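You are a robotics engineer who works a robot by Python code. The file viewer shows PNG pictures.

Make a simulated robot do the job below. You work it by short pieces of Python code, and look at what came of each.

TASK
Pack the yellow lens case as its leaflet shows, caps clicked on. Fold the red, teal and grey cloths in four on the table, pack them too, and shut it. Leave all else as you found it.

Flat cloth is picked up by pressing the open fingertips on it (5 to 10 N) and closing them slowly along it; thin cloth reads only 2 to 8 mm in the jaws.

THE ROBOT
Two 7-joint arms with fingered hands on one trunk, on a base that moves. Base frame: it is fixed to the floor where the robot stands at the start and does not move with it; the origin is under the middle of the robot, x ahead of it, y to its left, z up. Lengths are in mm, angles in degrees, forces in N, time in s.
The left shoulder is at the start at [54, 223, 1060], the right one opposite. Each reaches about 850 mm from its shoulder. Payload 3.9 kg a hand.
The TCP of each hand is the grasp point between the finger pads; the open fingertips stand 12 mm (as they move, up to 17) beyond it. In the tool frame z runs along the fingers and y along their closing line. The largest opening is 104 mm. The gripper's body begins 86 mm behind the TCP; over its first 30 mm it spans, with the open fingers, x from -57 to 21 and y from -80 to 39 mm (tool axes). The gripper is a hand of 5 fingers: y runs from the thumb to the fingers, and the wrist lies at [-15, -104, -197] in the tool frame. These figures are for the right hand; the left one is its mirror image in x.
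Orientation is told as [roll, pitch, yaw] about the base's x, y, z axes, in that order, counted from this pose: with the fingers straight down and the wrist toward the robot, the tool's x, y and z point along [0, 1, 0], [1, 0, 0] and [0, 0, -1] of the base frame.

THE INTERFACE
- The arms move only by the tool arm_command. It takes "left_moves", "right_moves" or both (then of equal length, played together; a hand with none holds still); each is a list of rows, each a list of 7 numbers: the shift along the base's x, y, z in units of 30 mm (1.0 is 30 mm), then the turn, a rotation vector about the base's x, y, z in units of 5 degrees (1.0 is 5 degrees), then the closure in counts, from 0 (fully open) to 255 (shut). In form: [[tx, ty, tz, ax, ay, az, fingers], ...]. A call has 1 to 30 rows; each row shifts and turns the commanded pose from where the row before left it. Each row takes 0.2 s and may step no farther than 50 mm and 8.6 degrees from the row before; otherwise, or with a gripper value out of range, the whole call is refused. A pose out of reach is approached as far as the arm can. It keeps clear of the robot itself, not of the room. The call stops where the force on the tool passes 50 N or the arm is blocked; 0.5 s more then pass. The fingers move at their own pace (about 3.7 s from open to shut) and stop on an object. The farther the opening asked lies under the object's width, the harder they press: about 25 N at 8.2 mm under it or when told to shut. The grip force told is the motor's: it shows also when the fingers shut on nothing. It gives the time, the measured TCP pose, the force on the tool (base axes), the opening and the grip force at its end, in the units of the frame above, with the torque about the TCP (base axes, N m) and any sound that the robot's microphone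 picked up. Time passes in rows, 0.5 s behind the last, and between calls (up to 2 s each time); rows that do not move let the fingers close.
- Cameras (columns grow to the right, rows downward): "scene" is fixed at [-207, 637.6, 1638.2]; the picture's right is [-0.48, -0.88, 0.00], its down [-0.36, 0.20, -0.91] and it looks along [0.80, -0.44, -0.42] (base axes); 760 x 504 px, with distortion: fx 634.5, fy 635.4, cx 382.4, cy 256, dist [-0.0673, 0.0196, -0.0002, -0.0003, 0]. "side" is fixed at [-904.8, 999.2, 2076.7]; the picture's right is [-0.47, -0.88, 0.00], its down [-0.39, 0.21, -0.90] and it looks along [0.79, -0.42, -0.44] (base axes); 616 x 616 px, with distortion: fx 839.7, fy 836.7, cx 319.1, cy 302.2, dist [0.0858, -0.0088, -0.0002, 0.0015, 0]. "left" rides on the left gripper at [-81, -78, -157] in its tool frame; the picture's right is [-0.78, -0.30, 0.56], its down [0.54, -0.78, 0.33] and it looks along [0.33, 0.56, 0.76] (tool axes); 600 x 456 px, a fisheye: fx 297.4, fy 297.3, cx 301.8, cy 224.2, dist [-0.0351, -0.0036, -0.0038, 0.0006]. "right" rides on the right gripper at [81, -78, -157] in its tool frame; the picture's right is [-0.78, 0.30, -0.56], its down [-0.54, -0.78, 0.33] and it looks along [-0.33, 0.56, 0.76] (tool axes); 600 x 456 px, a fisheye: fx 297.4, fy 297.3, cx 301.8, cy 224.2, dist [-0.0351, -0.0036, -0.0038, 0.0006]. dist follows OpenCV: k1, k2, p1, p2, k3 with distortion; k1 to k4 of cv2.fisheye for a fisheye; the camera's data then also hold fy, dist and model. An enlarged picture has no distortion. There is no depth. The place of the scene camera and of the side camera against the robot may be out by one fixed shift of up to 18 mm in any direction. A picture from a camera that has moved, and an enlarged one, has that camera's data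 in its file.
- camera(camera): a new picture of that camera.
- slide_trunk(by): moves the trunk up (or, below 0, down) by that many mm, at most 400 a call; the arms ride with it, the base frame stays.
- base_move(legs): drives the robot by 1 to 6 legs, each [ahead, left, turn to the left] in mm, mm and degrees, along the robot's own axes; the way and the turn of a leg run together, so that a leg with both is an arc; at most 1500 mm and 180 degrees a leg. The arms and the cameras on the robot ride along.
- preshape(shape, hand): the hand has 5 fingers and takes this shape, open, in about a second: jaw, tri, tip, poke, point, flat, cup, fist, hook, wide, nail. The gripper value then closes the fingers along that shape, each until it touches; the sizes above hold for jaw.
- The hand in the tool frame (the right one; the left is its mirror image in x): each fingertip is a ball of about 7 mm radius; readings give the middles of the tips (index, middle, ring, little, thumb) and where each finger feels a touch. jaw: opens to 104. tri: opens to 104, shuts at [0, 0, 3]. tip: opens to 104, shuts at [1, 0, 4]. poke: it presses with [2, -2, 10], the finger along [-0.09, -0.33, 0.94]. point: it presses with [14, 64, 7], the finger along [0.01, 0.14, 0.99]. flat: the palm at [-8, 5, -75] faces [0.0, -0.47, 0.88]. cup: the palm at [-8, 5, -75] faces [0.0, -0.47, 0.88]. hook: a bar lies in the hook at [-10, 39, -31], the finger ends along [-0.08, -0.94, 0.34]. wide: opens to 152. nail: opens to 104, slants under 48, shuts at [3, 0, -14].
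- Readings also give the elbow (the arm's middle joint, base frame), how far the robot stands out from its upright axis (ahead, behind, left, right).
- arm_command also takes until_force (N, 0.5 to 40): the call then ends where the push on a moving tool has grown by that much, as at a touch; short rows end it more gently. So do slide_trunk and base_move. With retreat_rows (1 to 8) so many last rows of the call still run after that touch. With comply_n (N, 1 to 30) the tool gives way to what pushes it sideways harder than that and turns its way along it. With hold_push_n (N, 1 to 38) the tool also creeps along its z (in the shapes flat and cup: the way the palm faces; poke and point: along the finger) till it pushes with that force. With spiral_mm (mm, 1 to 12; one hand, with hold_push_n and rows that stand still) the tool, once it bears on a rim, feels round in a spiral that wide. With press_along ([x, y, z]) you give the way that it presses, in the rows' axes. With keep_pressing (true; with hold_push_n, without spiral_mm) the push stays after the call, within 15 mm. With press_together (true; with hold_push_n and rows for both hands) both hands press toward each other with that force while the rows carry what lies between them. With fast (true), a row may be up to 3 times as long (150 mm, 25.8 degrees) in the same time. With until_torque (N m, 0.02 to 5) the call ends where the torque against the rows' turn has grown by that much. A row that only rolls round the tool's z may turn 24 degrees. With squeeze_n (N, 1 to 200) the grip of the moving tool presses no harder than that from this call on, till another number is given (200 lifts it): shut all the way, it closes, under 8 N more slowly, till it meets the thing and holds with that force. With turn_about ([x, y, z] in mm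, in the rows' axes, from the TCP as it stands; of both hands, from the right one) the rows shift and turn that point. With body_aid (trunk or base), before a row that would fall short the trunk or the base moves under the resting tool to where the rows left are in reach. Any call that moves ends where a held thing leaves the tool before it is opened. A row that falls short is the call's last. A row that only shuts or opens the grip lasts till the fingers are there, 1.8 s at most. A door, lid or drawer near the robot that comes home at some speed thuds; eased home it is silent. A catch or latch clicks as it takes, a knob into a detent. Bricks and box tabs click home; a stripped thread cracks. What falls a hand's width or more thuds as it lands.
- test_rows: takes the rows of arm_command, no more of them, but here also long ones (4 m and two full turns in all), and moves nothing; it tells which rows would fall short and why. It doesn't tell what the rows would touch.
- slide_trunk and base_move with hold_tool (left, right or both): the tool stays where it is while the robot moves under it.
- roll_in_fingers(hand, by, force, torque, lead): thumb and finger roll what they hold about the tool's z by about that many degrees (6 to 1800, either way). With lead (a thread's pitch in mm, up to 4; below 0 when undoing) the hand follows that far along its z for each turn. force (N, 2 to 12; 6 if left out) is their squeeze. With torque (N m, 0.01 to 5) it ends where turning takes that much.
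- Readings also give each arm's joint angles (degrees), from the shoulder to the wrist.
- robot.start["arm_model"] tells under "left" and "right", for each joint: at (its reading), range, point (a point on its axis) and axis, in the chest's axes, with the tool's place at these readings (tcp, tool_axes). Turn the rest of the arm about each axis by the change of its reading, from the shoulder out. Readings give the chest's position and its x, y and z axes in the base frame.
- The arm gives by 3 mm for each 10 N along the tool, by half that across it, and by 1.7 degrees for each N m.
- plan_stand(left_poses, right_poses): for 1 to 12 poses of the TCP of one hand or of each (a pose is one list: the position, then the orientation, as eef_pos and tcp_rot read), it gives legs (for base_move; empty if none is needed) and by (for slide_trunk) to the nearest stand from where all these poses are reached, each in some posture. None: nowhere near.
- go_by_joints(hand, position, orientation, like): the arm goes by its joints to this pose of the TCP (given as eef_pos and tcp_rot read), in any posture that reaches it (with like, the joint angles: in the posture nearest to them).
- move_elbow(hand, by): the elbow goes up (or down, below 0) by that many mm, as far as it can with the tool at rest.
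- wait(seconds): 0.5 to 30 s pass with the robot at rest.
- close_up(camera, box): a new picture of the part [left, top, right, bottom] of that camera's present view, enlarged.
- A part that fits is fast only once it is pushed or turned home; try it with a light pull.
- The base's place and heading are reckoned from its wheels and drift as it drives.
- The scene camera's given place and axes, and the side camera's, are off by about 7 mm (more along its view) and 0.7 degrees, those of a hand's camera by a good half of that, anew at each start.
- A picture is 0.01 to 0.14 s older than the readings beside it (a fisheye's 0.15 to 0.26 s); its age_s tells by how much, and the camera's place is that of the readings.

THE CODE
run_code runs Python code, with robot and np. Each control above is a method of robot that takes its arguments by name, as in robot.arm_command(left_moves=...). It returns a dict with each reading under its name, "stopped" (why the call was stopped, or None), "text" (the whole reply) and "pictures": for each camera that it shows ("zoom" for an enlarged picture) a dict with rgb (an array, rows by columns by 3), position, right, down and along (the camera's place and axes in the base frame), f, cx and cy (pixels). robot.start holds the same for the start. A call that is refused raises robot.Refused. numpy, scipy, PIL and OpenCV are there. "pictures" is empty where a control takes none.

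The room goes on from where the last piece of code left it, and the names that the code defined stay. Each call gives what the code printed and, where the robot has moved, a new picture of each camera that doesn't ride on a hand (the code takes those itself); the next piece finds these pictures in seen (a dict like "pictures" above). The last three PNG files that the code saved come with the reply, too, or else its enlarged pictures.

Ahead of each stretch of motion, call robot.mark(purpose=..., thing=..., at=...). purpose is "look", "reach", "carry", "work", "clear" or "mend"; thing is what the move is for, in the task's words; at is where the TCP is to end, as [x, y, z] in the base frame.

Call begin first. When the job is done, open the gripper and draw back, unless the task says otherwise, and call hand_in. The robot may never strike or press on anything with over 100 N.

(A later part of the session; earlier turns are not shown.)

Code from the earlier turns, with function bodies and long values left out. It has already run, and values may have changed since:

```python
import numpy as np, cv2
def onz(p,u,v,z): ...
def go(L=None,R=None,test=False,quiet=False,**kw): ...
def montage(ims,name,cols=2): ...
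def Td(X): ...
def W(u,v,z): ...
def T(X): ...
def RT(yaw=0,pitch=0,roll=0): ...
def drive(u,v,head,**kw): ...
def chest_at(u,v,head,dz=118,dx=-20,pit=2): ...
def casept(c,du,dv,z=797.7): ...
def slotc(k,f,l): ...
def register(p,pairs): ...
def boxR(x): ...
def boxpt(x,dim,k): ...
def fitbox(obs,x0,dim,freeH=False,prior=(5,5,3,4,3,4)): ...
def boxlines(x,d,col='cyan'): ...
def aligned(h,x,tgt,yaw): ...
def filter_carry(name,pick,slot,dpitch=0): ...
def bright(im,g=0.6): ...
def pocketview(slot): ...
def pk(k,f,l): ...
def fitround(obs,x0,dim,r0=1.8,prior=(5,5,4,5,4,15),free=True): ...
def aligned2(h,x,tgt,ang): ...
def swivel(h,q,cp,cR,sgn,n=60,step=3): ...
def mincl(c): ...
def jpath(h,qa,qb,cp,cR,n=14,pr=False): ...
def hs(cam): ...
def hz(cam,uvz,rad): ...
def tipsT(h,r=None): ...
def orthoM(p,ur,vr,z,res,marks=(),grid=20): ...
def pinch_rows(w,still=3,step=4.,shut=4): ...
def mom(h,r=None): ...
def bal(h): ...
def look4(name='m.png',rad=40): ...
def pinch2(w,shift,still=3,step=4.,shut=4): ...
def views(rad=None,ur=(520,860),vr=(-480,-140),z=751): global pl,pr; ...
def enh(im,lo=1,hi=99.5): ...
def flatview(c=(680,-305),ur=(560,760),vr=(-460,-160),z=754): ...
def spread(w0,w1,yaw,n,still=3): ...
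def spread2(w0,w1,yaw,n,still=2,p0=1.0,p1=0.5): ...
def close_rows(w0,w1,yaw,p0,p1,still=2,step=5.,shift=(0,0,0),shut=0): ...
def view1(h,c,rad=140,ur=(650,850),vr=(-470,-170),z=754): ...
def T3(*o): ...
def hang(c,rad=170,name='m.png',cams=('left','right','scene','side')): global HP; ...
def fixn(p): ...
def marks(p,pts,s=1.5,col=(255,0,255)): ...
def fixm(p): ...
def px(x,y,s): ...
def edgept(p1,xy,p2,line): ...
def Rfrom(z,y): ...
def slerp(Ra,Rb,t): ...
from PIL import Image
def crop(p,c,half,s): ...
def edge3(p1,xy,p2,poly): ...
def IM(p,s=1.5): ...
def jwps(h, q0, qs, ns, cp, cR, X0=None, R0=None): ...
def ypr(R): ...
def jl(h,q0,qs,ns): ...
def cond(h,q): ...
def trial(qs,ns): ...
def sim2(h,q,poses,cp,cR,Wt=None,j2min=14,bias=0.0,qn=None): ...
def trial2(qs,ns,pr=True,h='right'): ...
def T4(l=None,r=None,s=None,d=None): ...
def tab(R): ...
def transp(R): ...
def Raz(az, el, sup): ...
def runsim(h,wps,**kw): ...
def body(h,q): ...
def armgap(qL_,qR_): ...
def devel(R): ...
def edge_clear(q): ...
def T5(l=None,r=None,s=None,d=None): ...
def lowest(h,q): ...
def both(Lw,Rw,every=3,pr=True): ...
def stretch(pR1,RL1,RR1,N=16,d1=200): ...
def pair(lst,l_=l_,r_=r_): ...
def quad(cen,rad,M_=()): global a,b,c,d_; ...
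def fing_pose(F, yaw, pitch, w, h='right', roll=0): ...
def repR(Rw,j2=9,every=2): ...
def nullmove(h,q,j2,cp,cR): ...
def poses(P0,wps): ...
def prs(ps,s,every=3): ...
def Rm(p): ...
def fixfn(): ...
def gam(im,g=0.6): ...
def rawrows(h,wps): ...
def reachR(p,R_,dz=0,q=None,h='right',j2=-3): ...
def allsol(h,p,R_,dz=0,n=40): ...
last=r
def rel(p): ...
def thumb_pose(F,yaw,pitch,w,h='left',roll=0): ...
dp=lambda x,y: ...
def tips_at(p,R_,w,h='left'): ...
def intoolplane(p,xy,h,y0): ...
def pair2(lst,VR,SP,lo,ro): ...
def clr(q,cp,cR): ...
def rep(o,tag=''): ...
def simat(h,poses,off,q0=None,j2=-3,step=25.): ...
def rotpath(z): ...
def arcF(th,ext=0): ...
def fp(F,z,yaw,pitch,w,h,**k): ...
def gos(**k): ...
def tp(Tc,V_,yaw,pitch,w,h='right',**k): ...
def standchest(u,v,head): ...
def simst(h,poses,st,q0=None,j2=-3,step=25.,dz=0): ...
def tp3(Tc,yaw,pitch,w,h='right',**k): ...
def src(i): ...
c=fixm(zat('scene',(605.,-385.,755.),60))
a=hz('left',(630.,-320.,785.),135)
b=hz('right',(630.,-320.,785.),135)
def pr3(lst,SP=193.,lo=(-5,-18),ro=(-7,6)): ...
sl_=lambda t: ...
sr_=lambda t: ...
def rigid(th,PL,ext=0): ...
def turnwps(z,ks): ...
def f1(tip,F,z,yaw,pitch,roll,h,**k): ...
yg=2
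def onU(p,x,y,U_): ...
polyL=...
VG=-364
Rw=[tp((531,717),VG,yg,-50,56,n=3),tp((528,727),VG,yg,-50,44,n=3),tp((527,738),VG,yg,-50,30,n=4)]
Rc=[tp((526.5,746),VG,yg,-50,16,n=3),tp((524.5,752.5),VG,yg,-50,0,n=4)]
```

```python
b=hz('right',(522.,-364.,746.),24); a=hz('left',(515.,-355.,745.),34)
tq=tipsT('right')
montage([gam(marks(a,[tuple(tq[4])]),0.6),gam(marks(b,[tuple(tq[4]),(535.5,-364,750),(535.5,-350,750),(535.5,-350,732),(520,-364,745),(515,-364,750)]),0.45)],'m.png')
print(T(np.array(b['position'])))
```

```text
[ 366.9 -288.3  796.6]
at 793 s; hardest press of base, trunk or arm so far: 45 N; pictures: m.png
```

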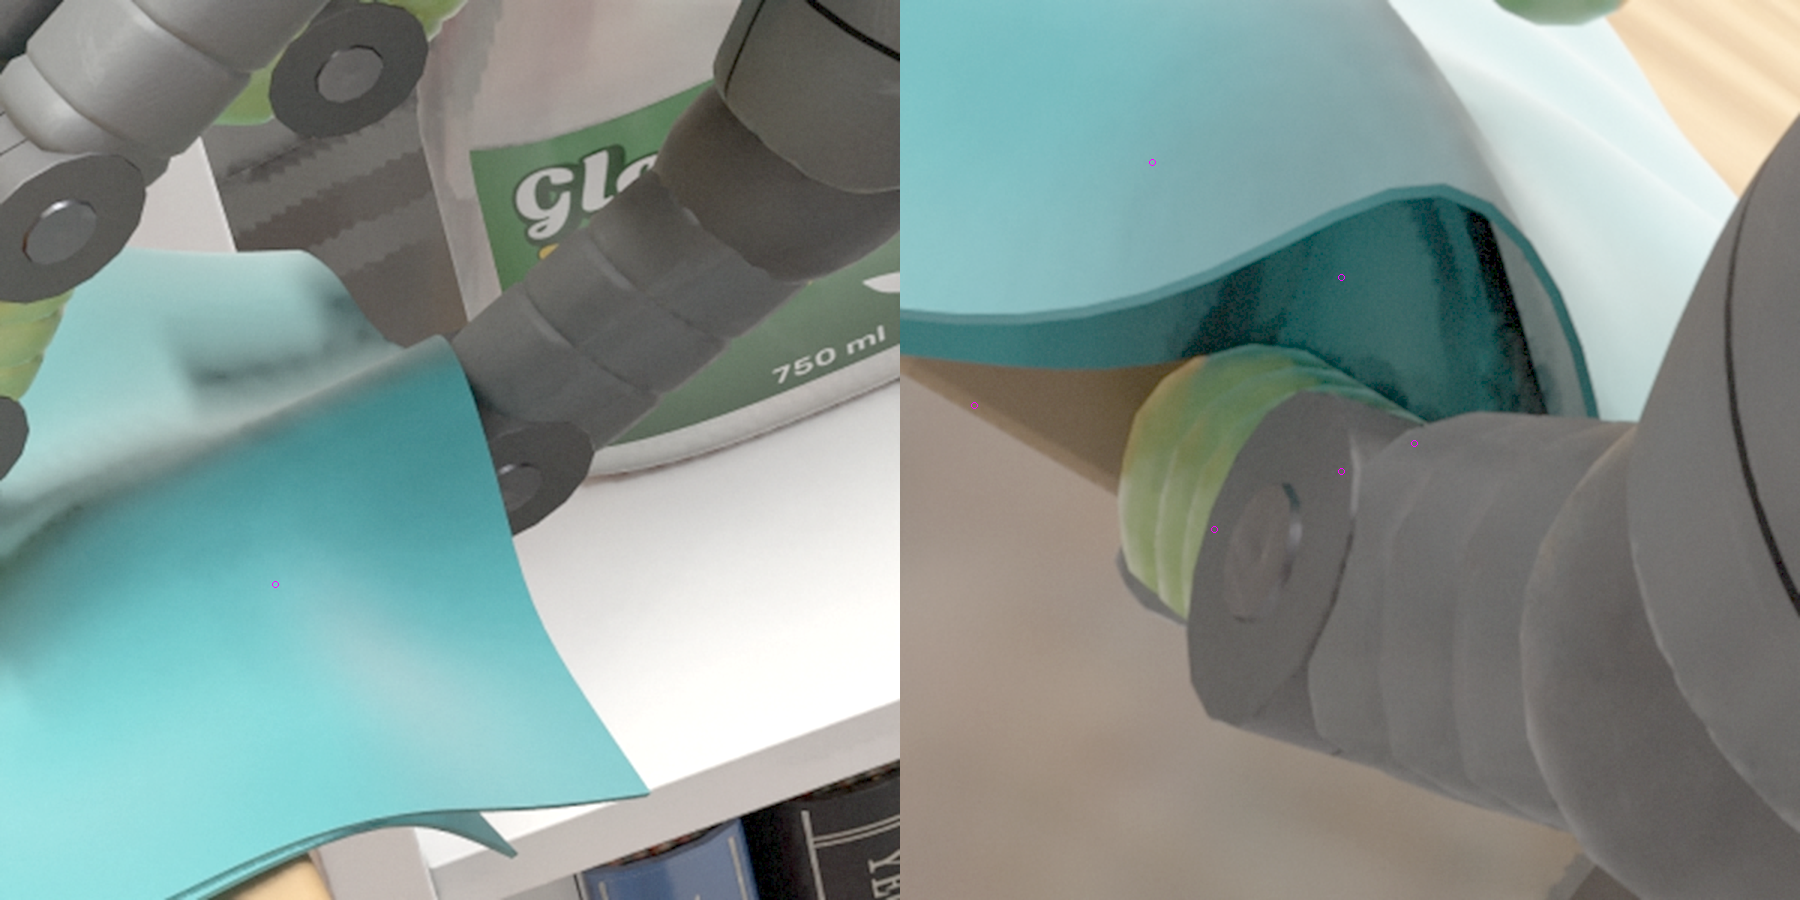

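```python
Rw=[tp((516,743),VG,yg,-50,30,n=3),tp((515,746),VG,yg,-50,30,n=1),tp((525,746.5),VG,yg,-50,26,n=3)]
r=gos(R=Rw)
b=hz('right',(522.,-364.,752.),30); a=hz('left',(515.,-355.,750.),40)
tq=tipsT('right'); print(tq[[0,1,4]])
montage([gam(marks(a,[tuple(tq[4])]),0.6),gam(marks(b,[tuple(tq[4])]),0.45)],'m.png')
```

```text
t 795.1 stopped: 
R UVz [ 536.3 -362.4  762.6] ypr [  2.6 -49.8  -0.4] F [0.1 0.6 1.1] w 26.6 gf 0.1 elb [  25. -364.  877.] q [-23.   7. -10. 107. -46.   8.  47.]
  > hardest press of base, trunk or arm so far: 45 N
  > stops so far: 1
[[ 552.8 -353.   775.1]
 [ 552.5 -370.5  775. ]
 [ 525.  -363.1  744.4]]
at 795 s; hardest press of base, trunk or arm so far: 45 N; pictures: scene, side, m.png
```

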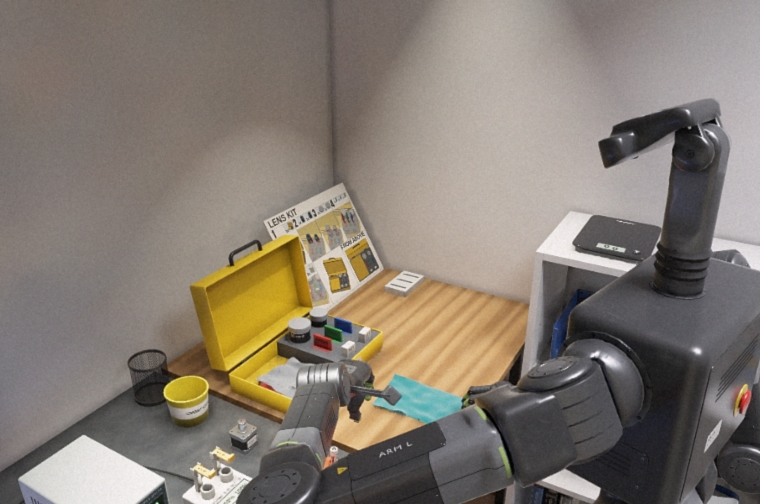

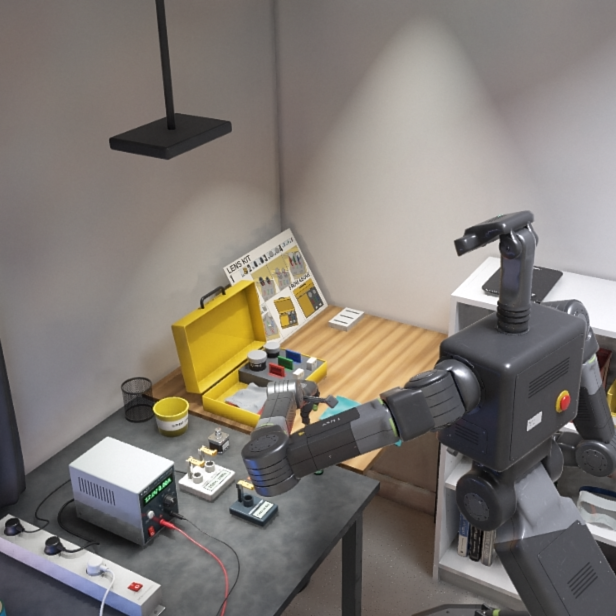

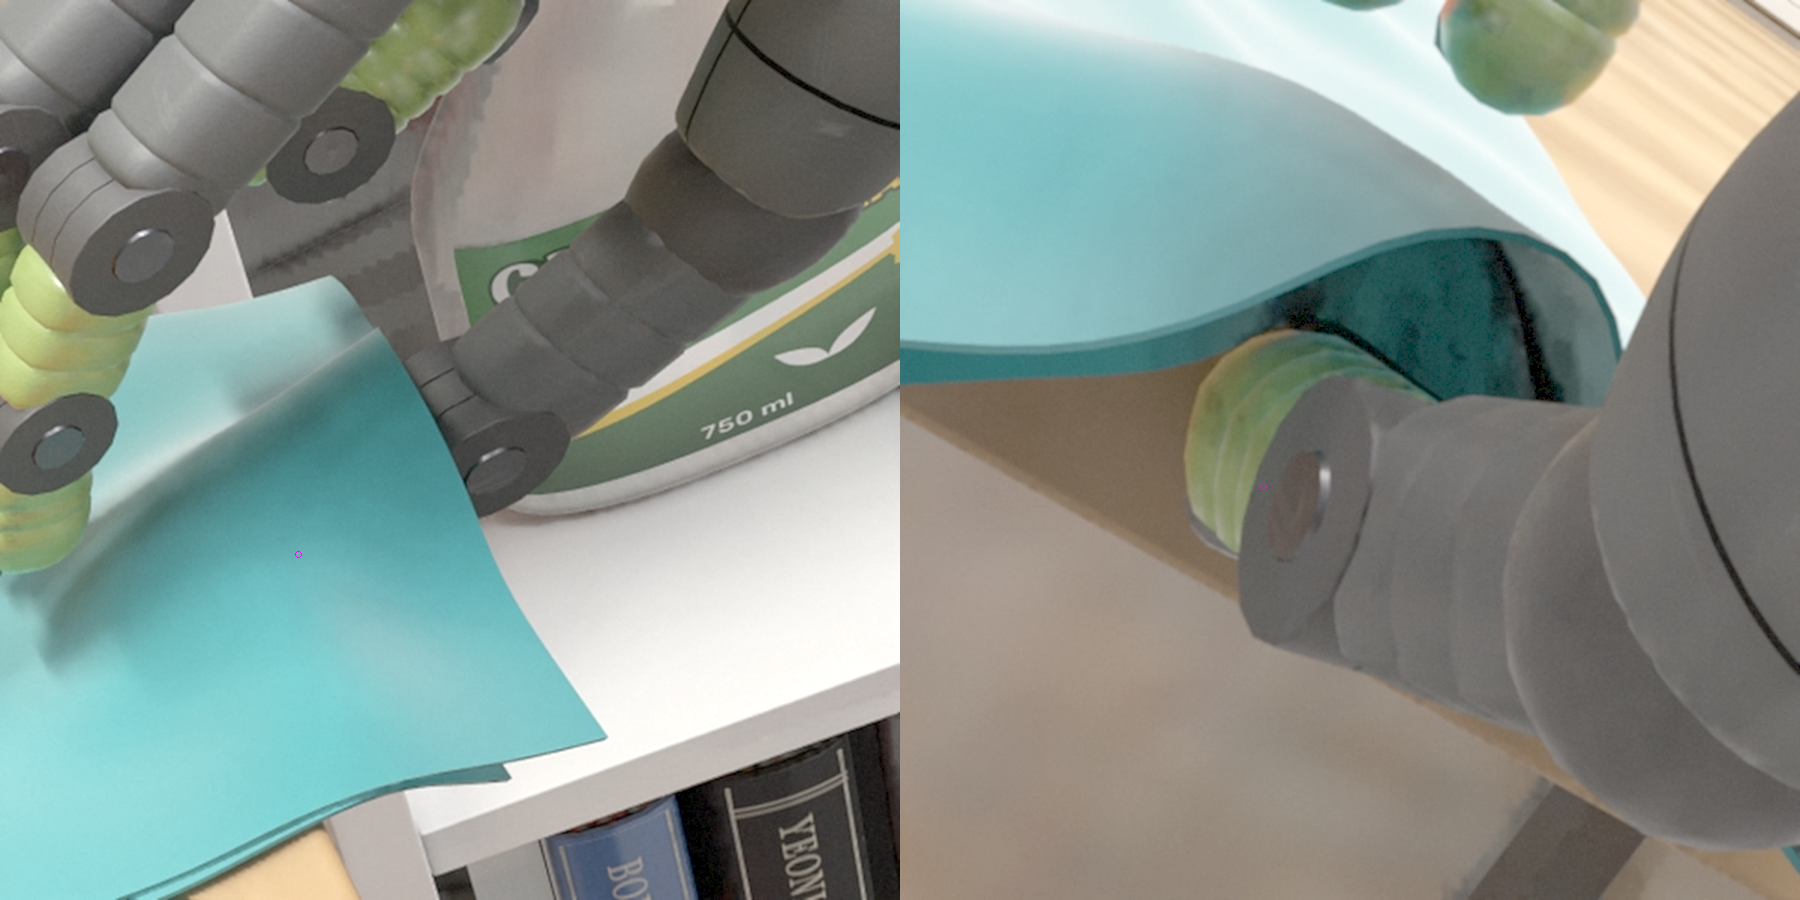

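```python
Rc=[tp((525.5,749),VG,yg,-50,14,n=3),tp((524.5,753),VG,yg,-50,0,n=4)]
Rc[-1]['g']=255
robot.mark(purpose='work',thing='teal cloth',at=[float(x) for x in W(*Rc[-1]['p'])])
r=gos(R=Rc+[dict(n=2,g=255)],squeeze_n=10)
print(tipsT('right')[[0,1,4]],last['right_fingertips'])
b=hz('right',(522.,-364.,755.),40); a=hz('left',(520.,-355.,755.),55)
montage([gam(marks(a,[]),0.6),gam(marks(b,[]),0.5)],'m.png')
```

```text
t 797.7 stopped: 
R UVz [ 527.7 -363.1  760.7] ypr [  2.7 -50.   -0.5] F [0.5 0.8 2.9] w 0.0 gf 9.9 elb [  18. -360.  880.] q [-24.   6.  -8. 107. -46.  10.  47.]
  > hardest press of base, trunk or arm so far: 45 N
  > stops so far: 1
[[ 532.9 -353.8  761.9]
 [ 534.  -372.7  759.7]
 [ 526.2 -362.9  752. ]] [[9.1, 4.5, 3.4], [-9.8, 3.0, 5.2], [-24.8, -6.7, -59.6], [-35.7, -8.5, -64.6], [0.3, -7.6, 4.4]]
at 798 s; hardest press of base, trunk or arm so far: 45 N; pictures: scene, side, m.png
```

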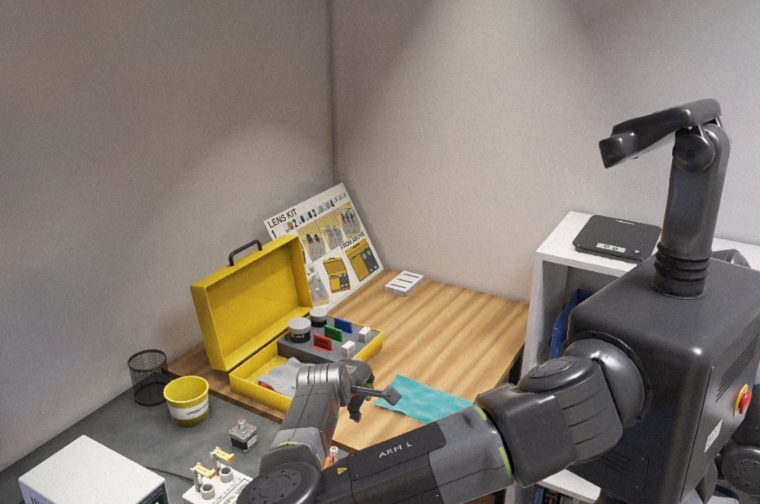

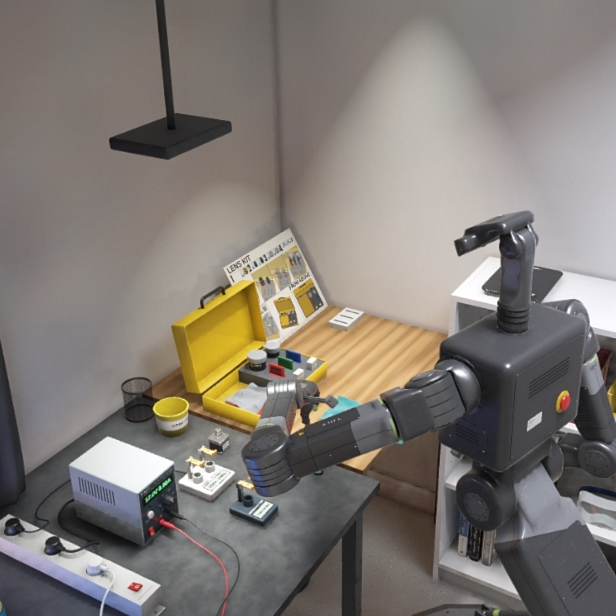

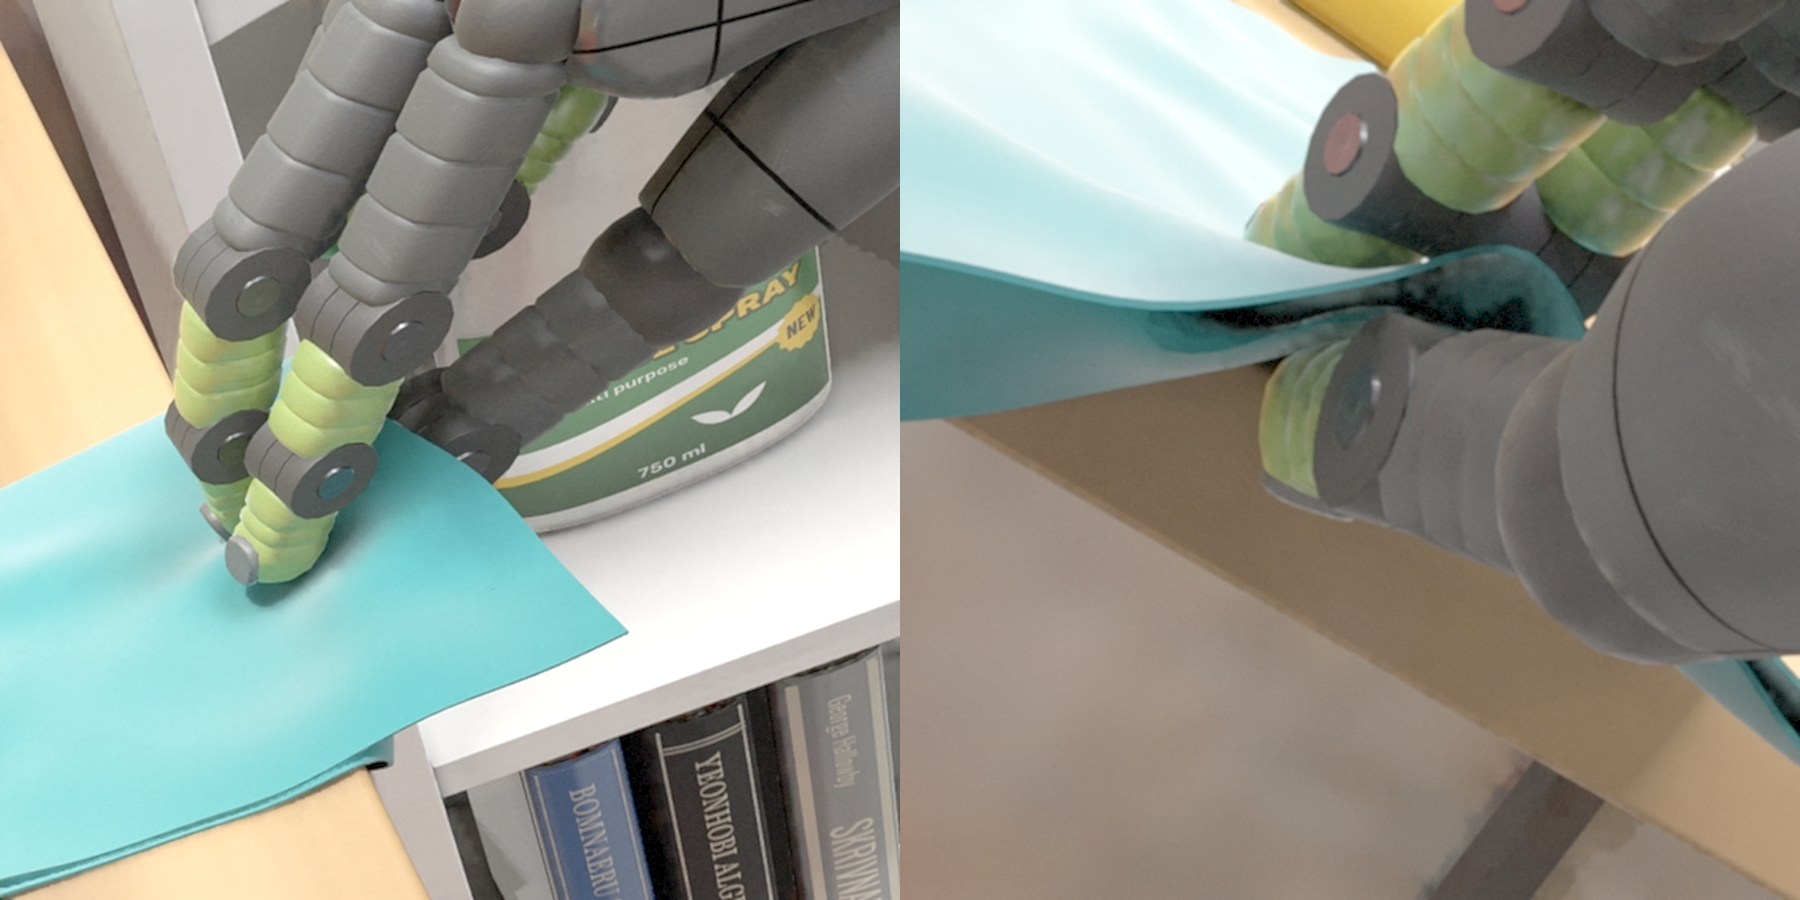

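```python
Rf=[dict(p=(540,-362,797),R=RT(2,-38,0),n=4),dict(p=(570,-362,831),R=RT(2,-22,0),n=3)]
robot.mark(purpose='work',thing='teal cloth',at=[float(x) for x in W(712,-360,786)])
r=gos(R=Rf)
quad((610,-360,790),110)
gam(Image.open('m.png'),0.75).save('m.png')
```

```text
t 800.3 stopped: 
R UVz [ 571.1 -361.7  830.1] ypr [  2.  -21.8  -0. ] F [0.1 1.  1.4] w 0.0 gf 10.2 elb [ 158. -553.  914.] q [ 11.  36. -40. 125.  -2. -57.  42.]
  > hardest press of base, trunk or arm so far: 45 N
  > stops so far: 1
at 800 s; hardest press of base, trunk or arm so far: 45 N; pictures: scene, side, m.png
```

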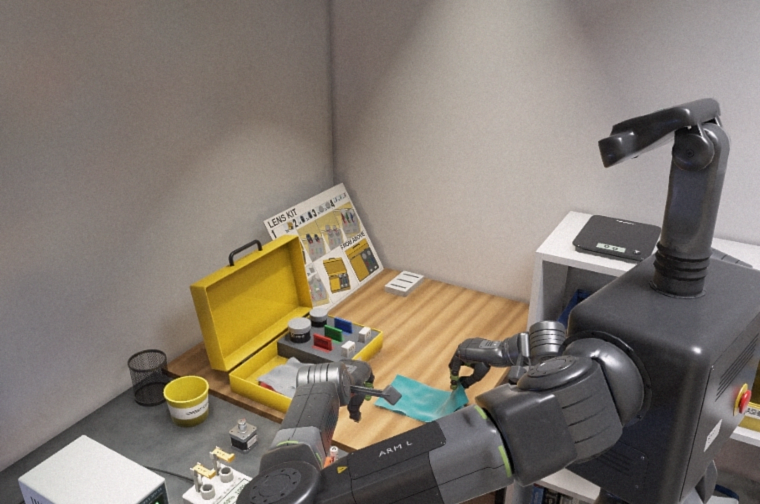

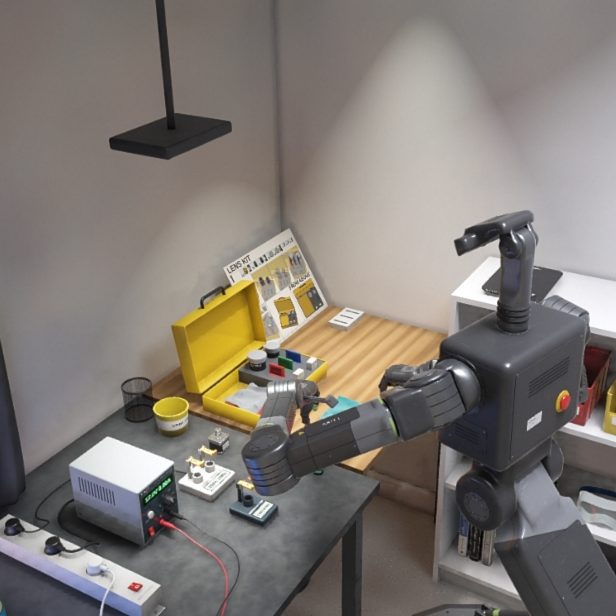

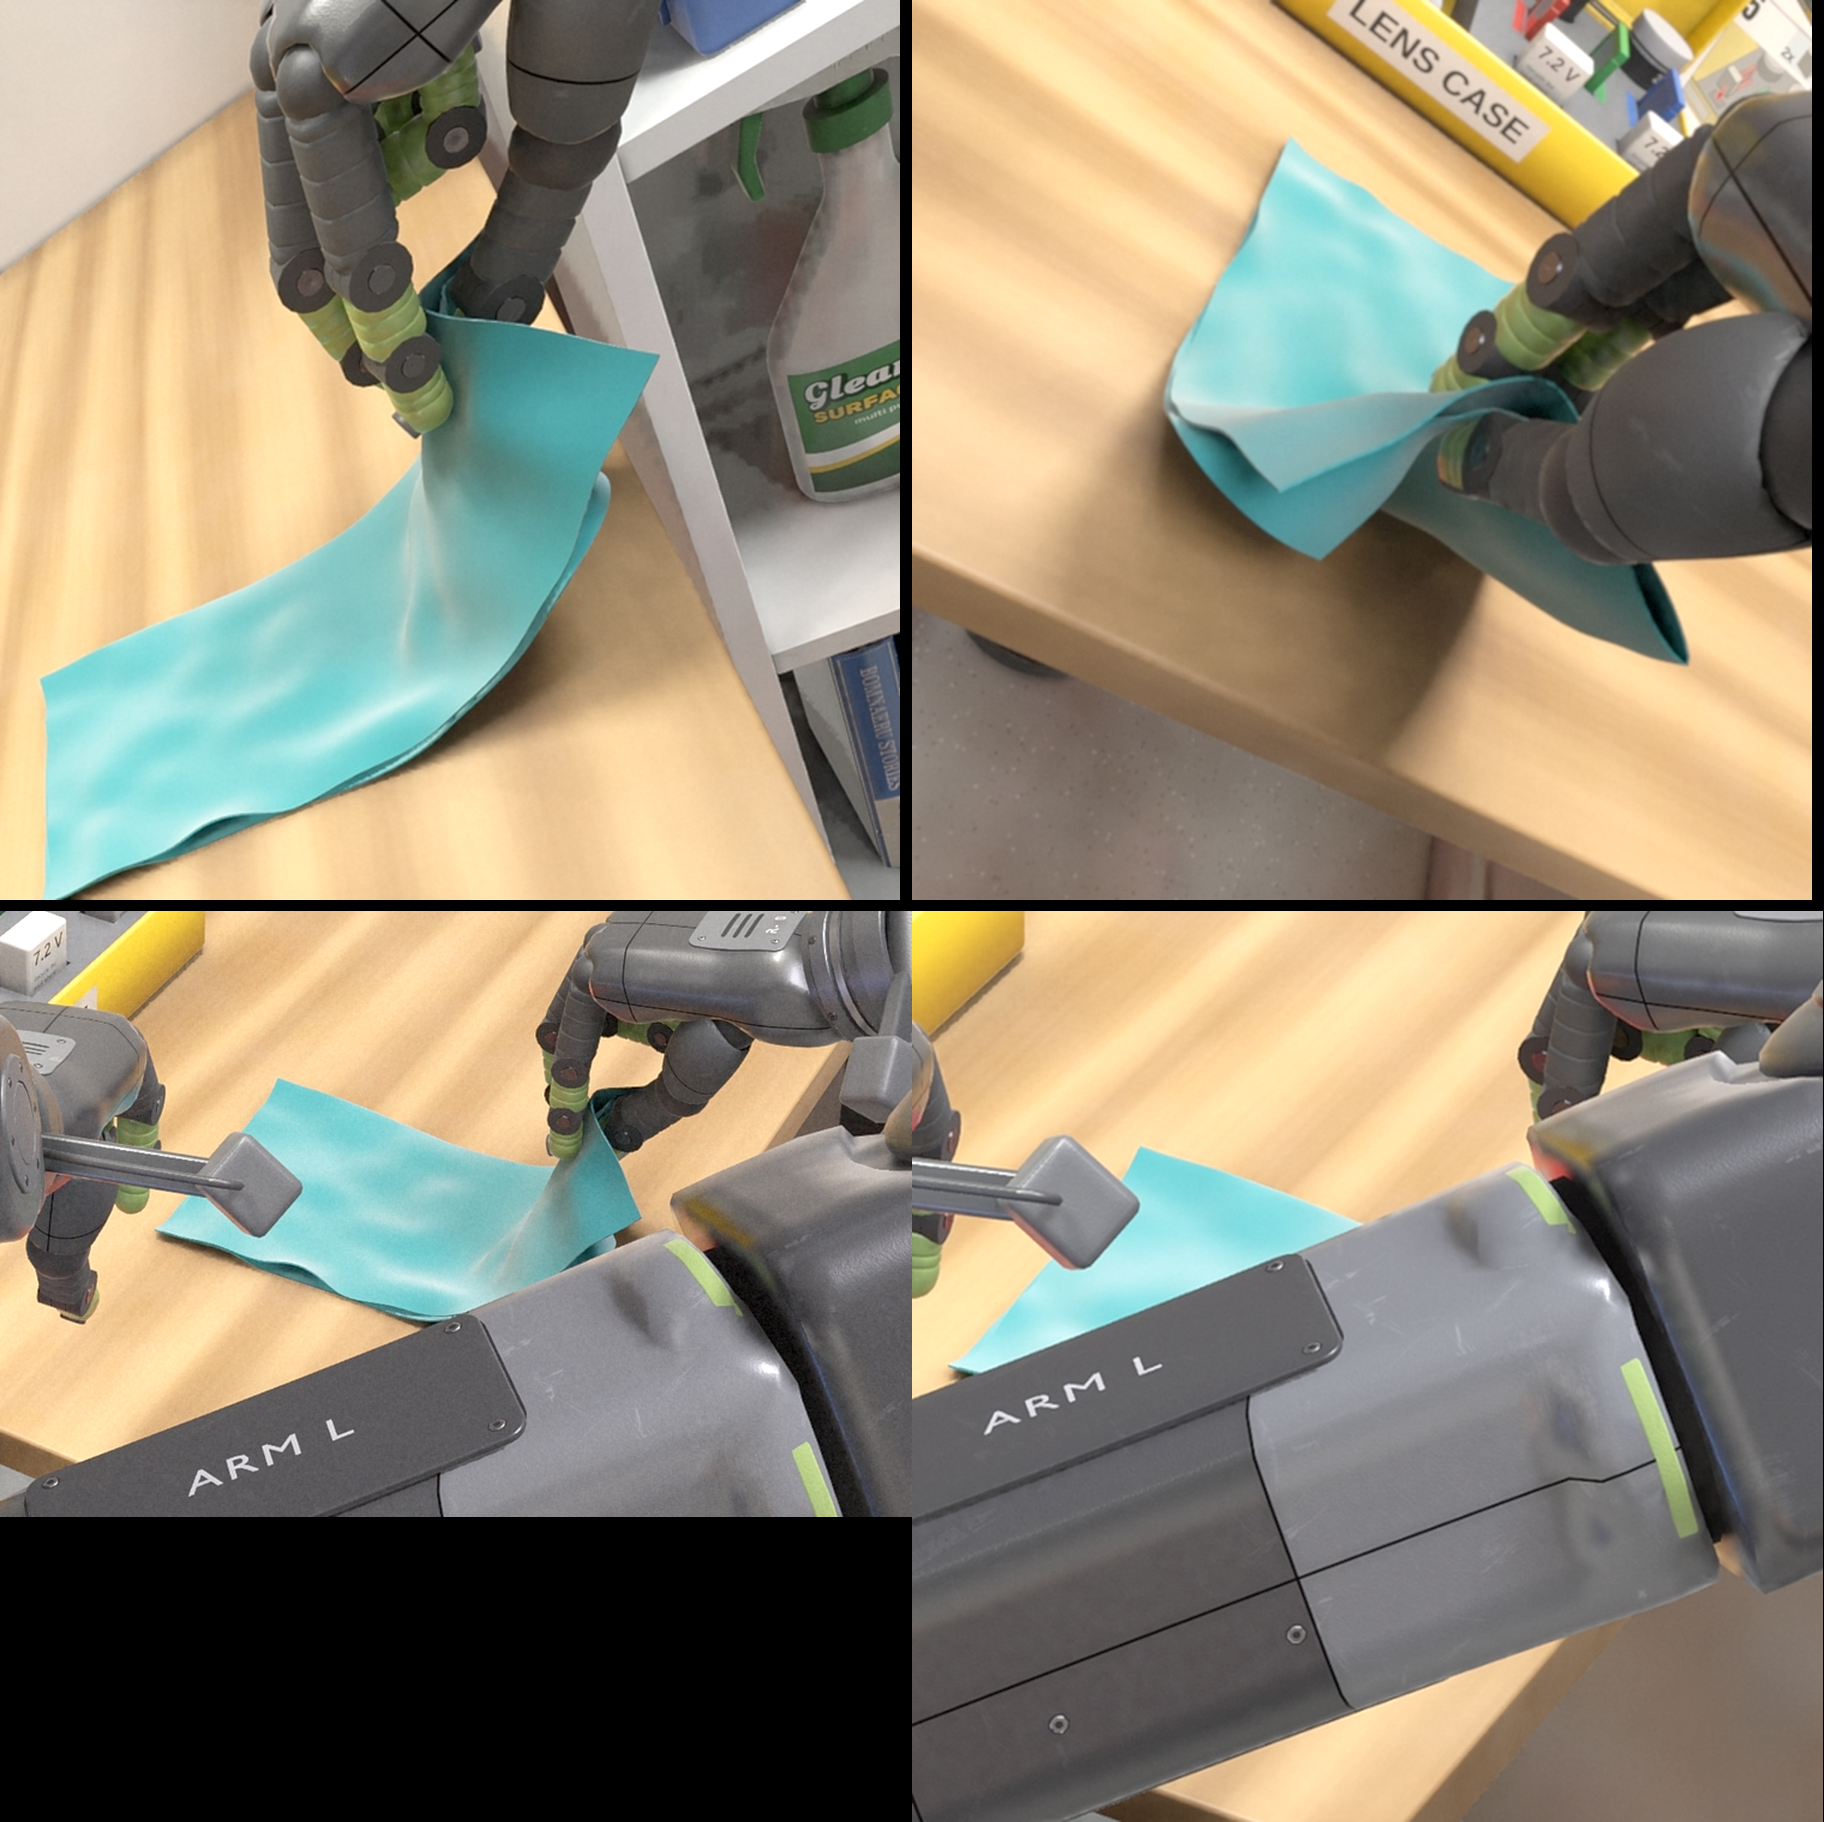

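```python
print('shelf',edge_clear(np.array(last['right_joint angles'])))
print('farL',T5(l=(46,897),r=(1290,137),s=(157,1232)),'farR',np.round(T(onz(a,*px(41,680,1.5),760))),np.round(T(onz(c,*px(278,1079-912,1.2),760))))
Rf=[dict(p=(622,-361,847),R=RT(2,-4,0),n=3),dict(p=(668,-360,838),R=RT(2,10,0),n=3),dict(p=(700,-359,812),R=RT(2,20,0),n=3)]
_=repR(Rf+[dict(p=(713,-359,786),R=RT(2,25,0),n=3),dict(p=(760,-359,789),R=RT(2,13,0),n=4)],j2=-3,every=2)
t=go(R=Rf+[dict(p=(713,-359,786),R=RT(2,25,0),n=3),dict(p=(760,-359,789),R=RT(2,13,0),n=4)],test=True)
```

```text
shelf 21
farL (array([ 738.4, -298.2,  757. ]), [1.7, 2.1, 3.8]) farR [ 748. -418.  760.] [ 744. -416.  760.]
1 [ 605 -361  842] q [ 26  31 -42 118  15 -72  35] elb [ 233 -548  924] shelf 27 err 0.00 gap 187
3 [ 637 -361  844] q [ 37  25 -43 106  25 -81  31] elb [ 294 -531  940] shelf 44 err 0.00 gap 155
5 [ 668 -360  838] q [ 45  18 -44  91  31 -86  26] elb [ 342 -509  960] shelf 66 err 0.00 gap 130
7 [ 689 -359  821] q [ 50  13 -45  77  33 -86  22] elb [ 372 -487  976] shelf 88 err 0.00 gap 118
9 [ 704 -359  803] q [ 54   9 -46  64  35 -85  18] elb [ 394 -466  990] shelf 109 err 0.00 gap 115
11 [ 713 -359  786] q [ 56   5 -46  54  36 -83  15] elb [ 408 -449 1001] shelf 126 err 0.00 gap 114
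13 [ 737 -359  788] q [ 56   5 -46  53  34 -77  15] elb [ 408 -448 1001] shelf 127 err 0.00 gap 115
15 [ 760 -359  789] q [ 56   5 -46  53  32 -71  15] elb [ 408 -447 1000] shelf 128 err 0.00 gap 117
16 rows: every row is in reach
right fingertips at the last pose, as now bent (base frame): [[837.0, 96.0, 783.0], [846.0, 78.0, 782.0], [863.0, 72.0, 853.0], [870.0, 62.0, 857.0], [834.0, 82.0, 786.0]]
at 800 s; hardest press of base, trunk or arm so far: 45 N; pictures: scene, side
```

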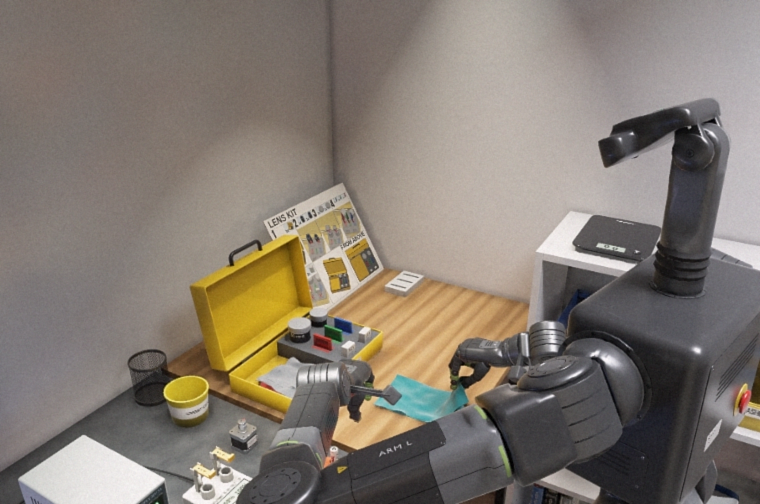

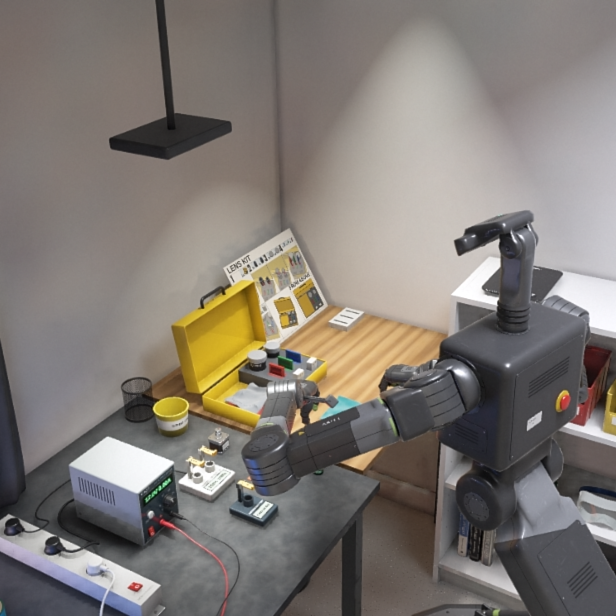

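```python
Rf=[dict(p=(620,-360,845),R=RT(0,-8,0),n=3),dict(p=(664,-360,837),R=RT(2,9,0),n=3),dict(p=(695,-359,811),R=RT(3,20,0),n=3)]
r=gos(R=Rf[:1]); print('shelf',edge_clear(np.array(last['right_joint angles'])))
r=gos(R=Rf[1:]); print('shelf',edge_clear(np.array(last['right_joint angles'])))
quad((680,-358,775),105)
gam(Image.open('m.png'),0.8).save('m.png')
```

```text
t 801.9 stopped: 
R UVz [ 621.8 -359.1  844. ] ypr [ 0.1 -7.9  0. ] F [0.1 0.5 0.8] w 0.0 gf 10.3 elb [ 256. -539.  926.] q [ 30.  28. -43. 115.  16. -75.  36.]
  > hardest press of base, trunk or arm so far: 45 N
  > stops so far: 1
shelf 35
t 803.6 stopped: 
R UVz [ 696.1 -357.6  810.4] ypr [ 3.1 20.4  0.2] F [-0.1  0.9  0.9] w 0.0 gf 9.9 elb [ 385. -477.  983.] q [ 52.  11. -45.  71.  35. -87.  19.]
  > hardest press of base, trunk or arm so far: 45 N
  > stops so far: 1
shelf 99
at 804 s; hardest press of base, trunk or arm so far: 45 N; pictures: scene, side, m.png
```

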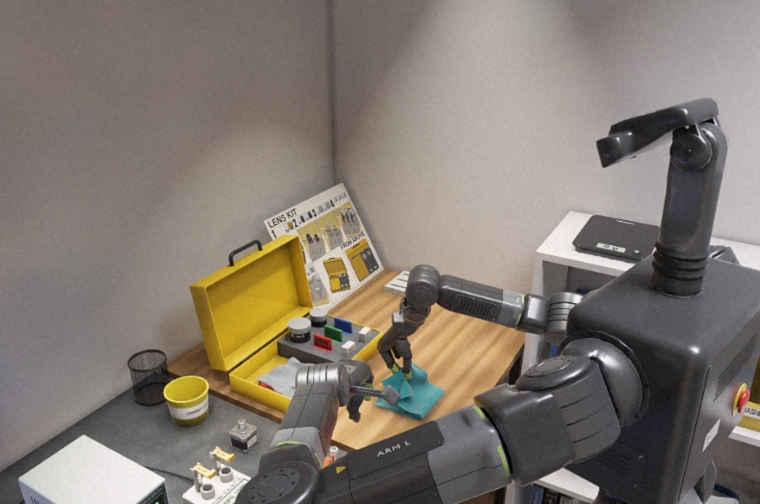

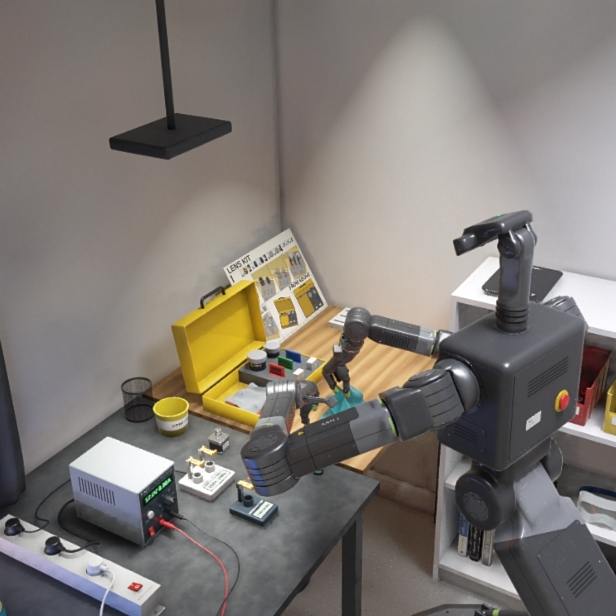

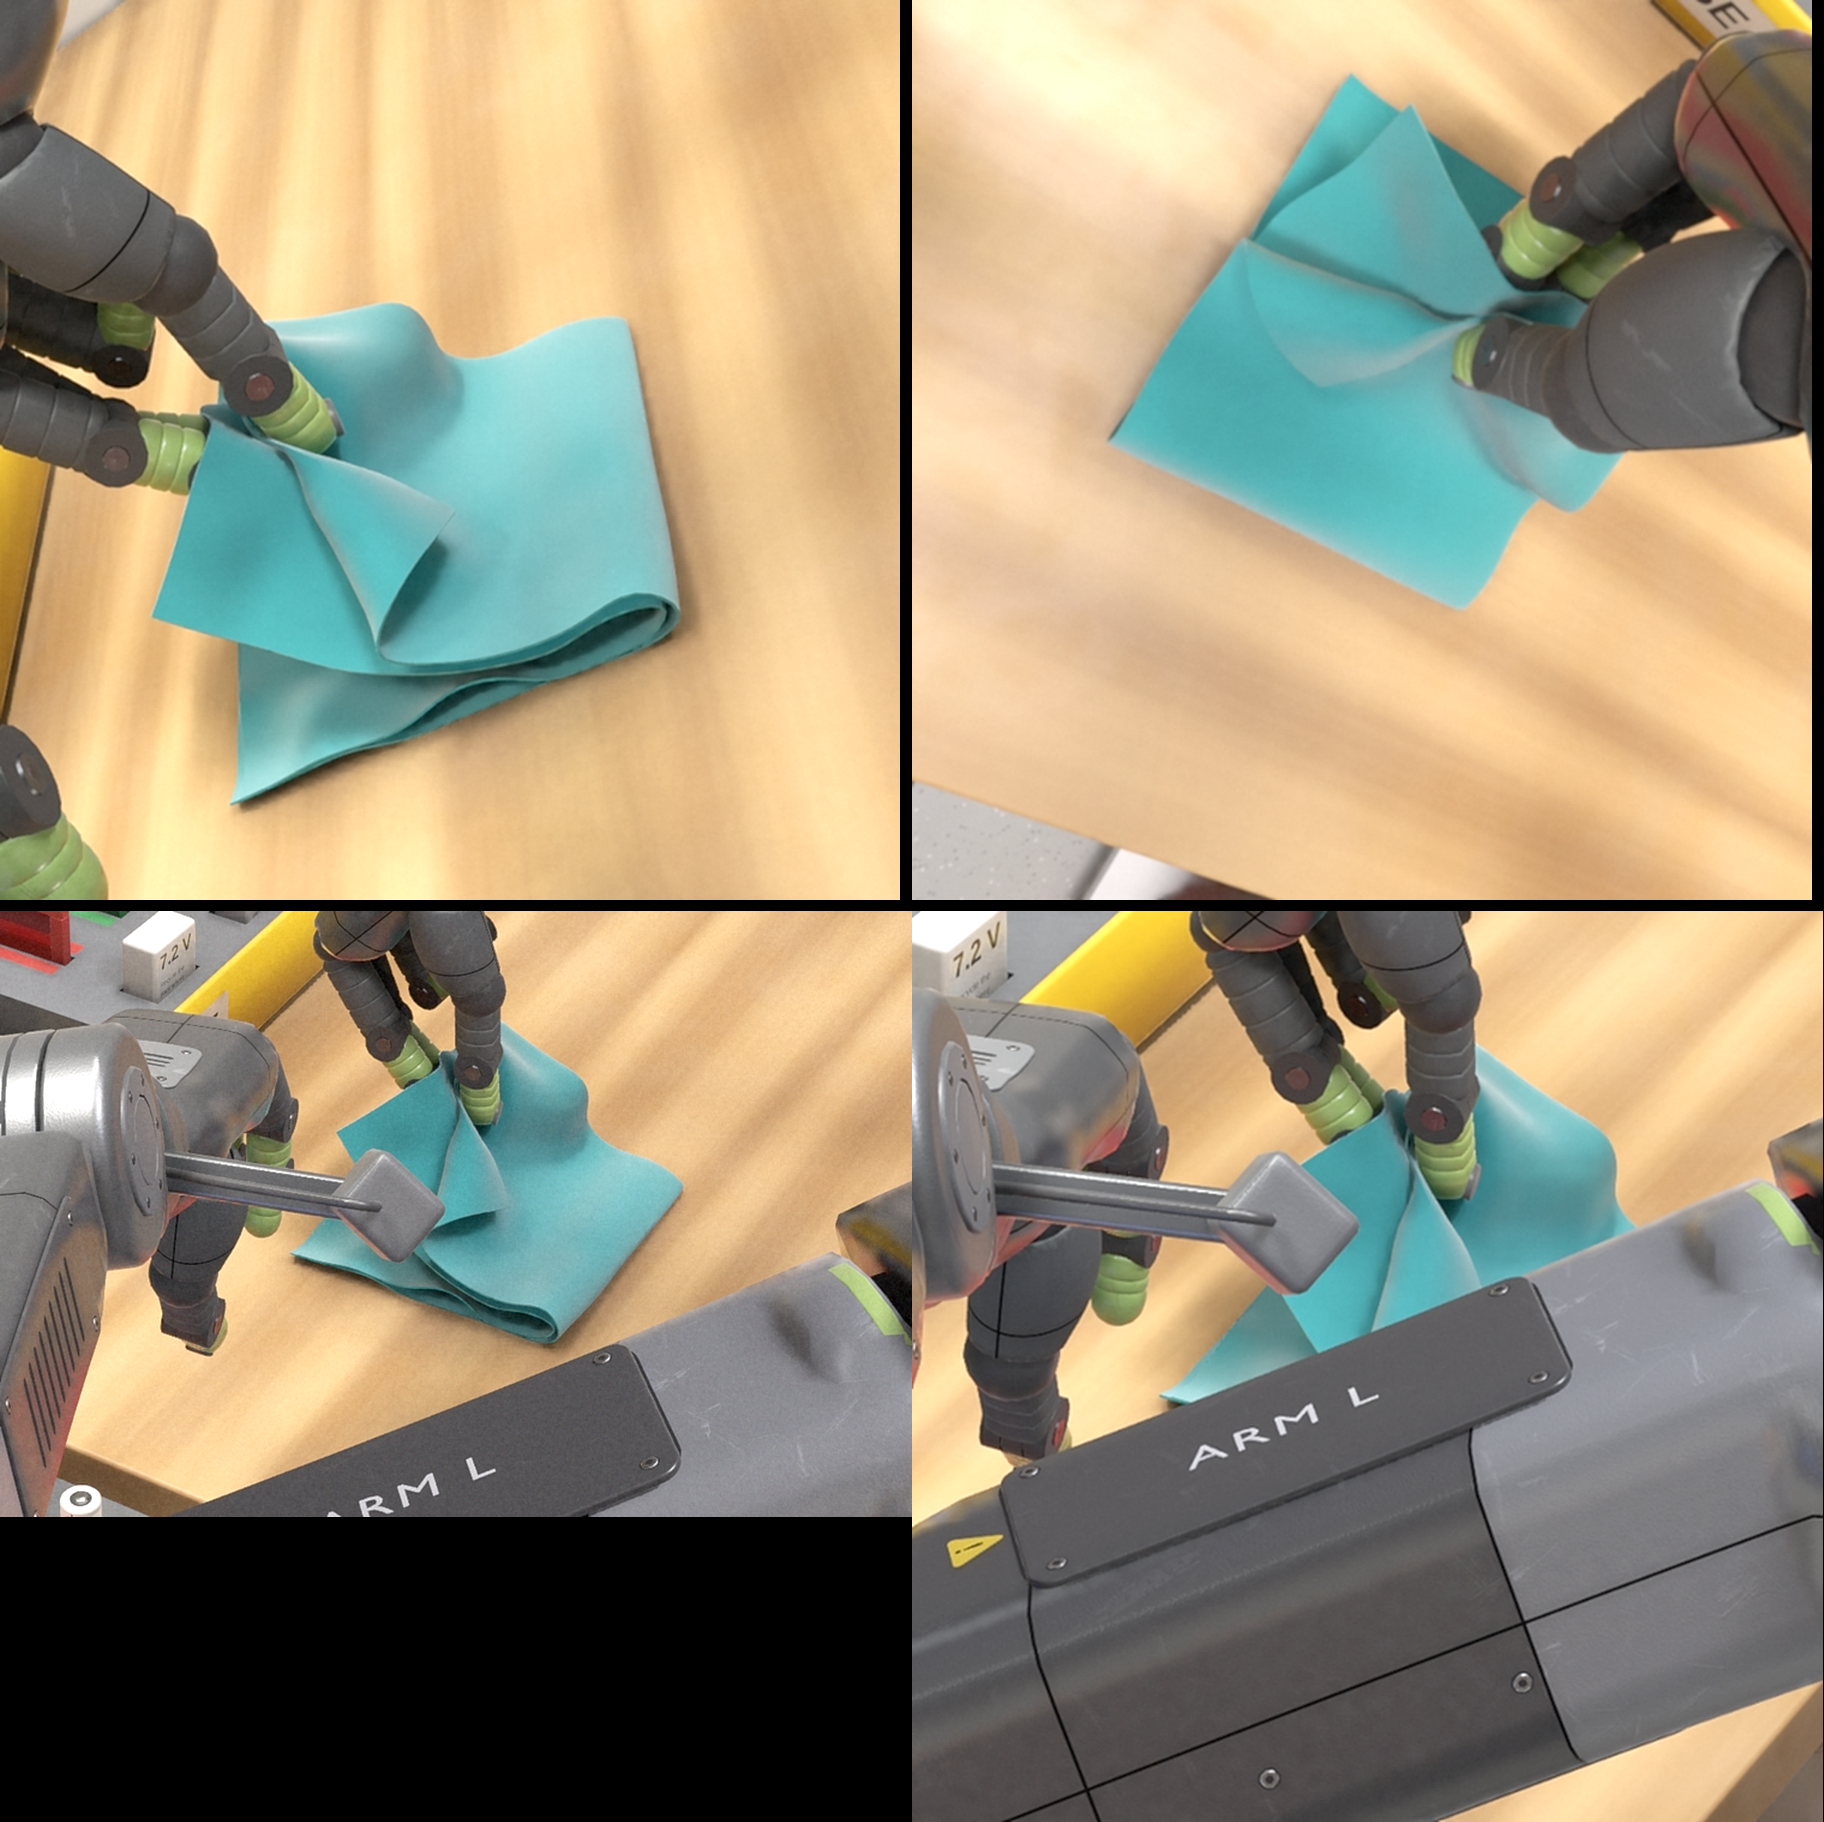

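```python
print('dog',T5(l=(456,513),r=(1320,387),s=(503,1210)))
print('inner',T5(l=(152,617),r=(1412,105),s=(337,1131)))
print('hinge',T5(l=(380,655),r=(1243,238)))
print('farL',T5(l=(231,803),r=(1352,73),s=(291,1253)))
print('foldL',T5(l=(680,612),r=(1109,440),s=(558,1325)),'foldR',T5(l=(630,322),r=(1467,608),s=(682,1187)))
print(tipsT('right')[[0,1,4]])
```

```text
dog (array([ 663.6, -337.1,  781.7]), [1.4, 1.1, 1.4])
inner (array([ 727.7, -309.6,  813. ]), [0.9, 2.3, 3.1])
hinge (array([ 684.4, -298.8,  784.2]), [1.0, 1.0])
farL (array([ 743.3, -299.9,  753.3]), [1.3, 2.7, 3.7])
foldL (array([ 623.7, -304.9,  759.5]), [1.3, 2.8, 3.7]) foldR (array([ 626.7, -430.2,  746.3]), [0.8, 1.6, 0.8])
[[ 698.1 -349.   804.7]
 [ 695.9 -368.   804.8]
 [ 688.9 -358.3  808.9]]
at 804 s; hardest press of base, trunk or arm so far: 45 N; pictures: none, as the robot has not moved
```

```python
robot.mark(purpose='work',thing='teal cloth',at=[float(x) for x in W(707,-358,786)])
r=gos(R=[dict(p=(707,-358,786),R=RT(3,26,0),n=4)])
quad((690,-345,770),90)
gam(Image.open('m.png'),0.8).save('m.png')
```

```text
t 805.6 stopped: 
R UVz [ 708.9 -357.4  785. ] ypr [ 3.  26.2 -0. ] F [0.  0.4 0.9] w 0.0 gf 10.0 elb [ 408. -450.  999.] q [ 56.   6. -46.  55.  36. -84.  14.]
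  > hardest press of base, trunk or arm so far: 45 N
  > stops so far: 1
at 806 s; hardest press of base, trunk or arm so far: 45 N; pictures: scene, side, m.png
```

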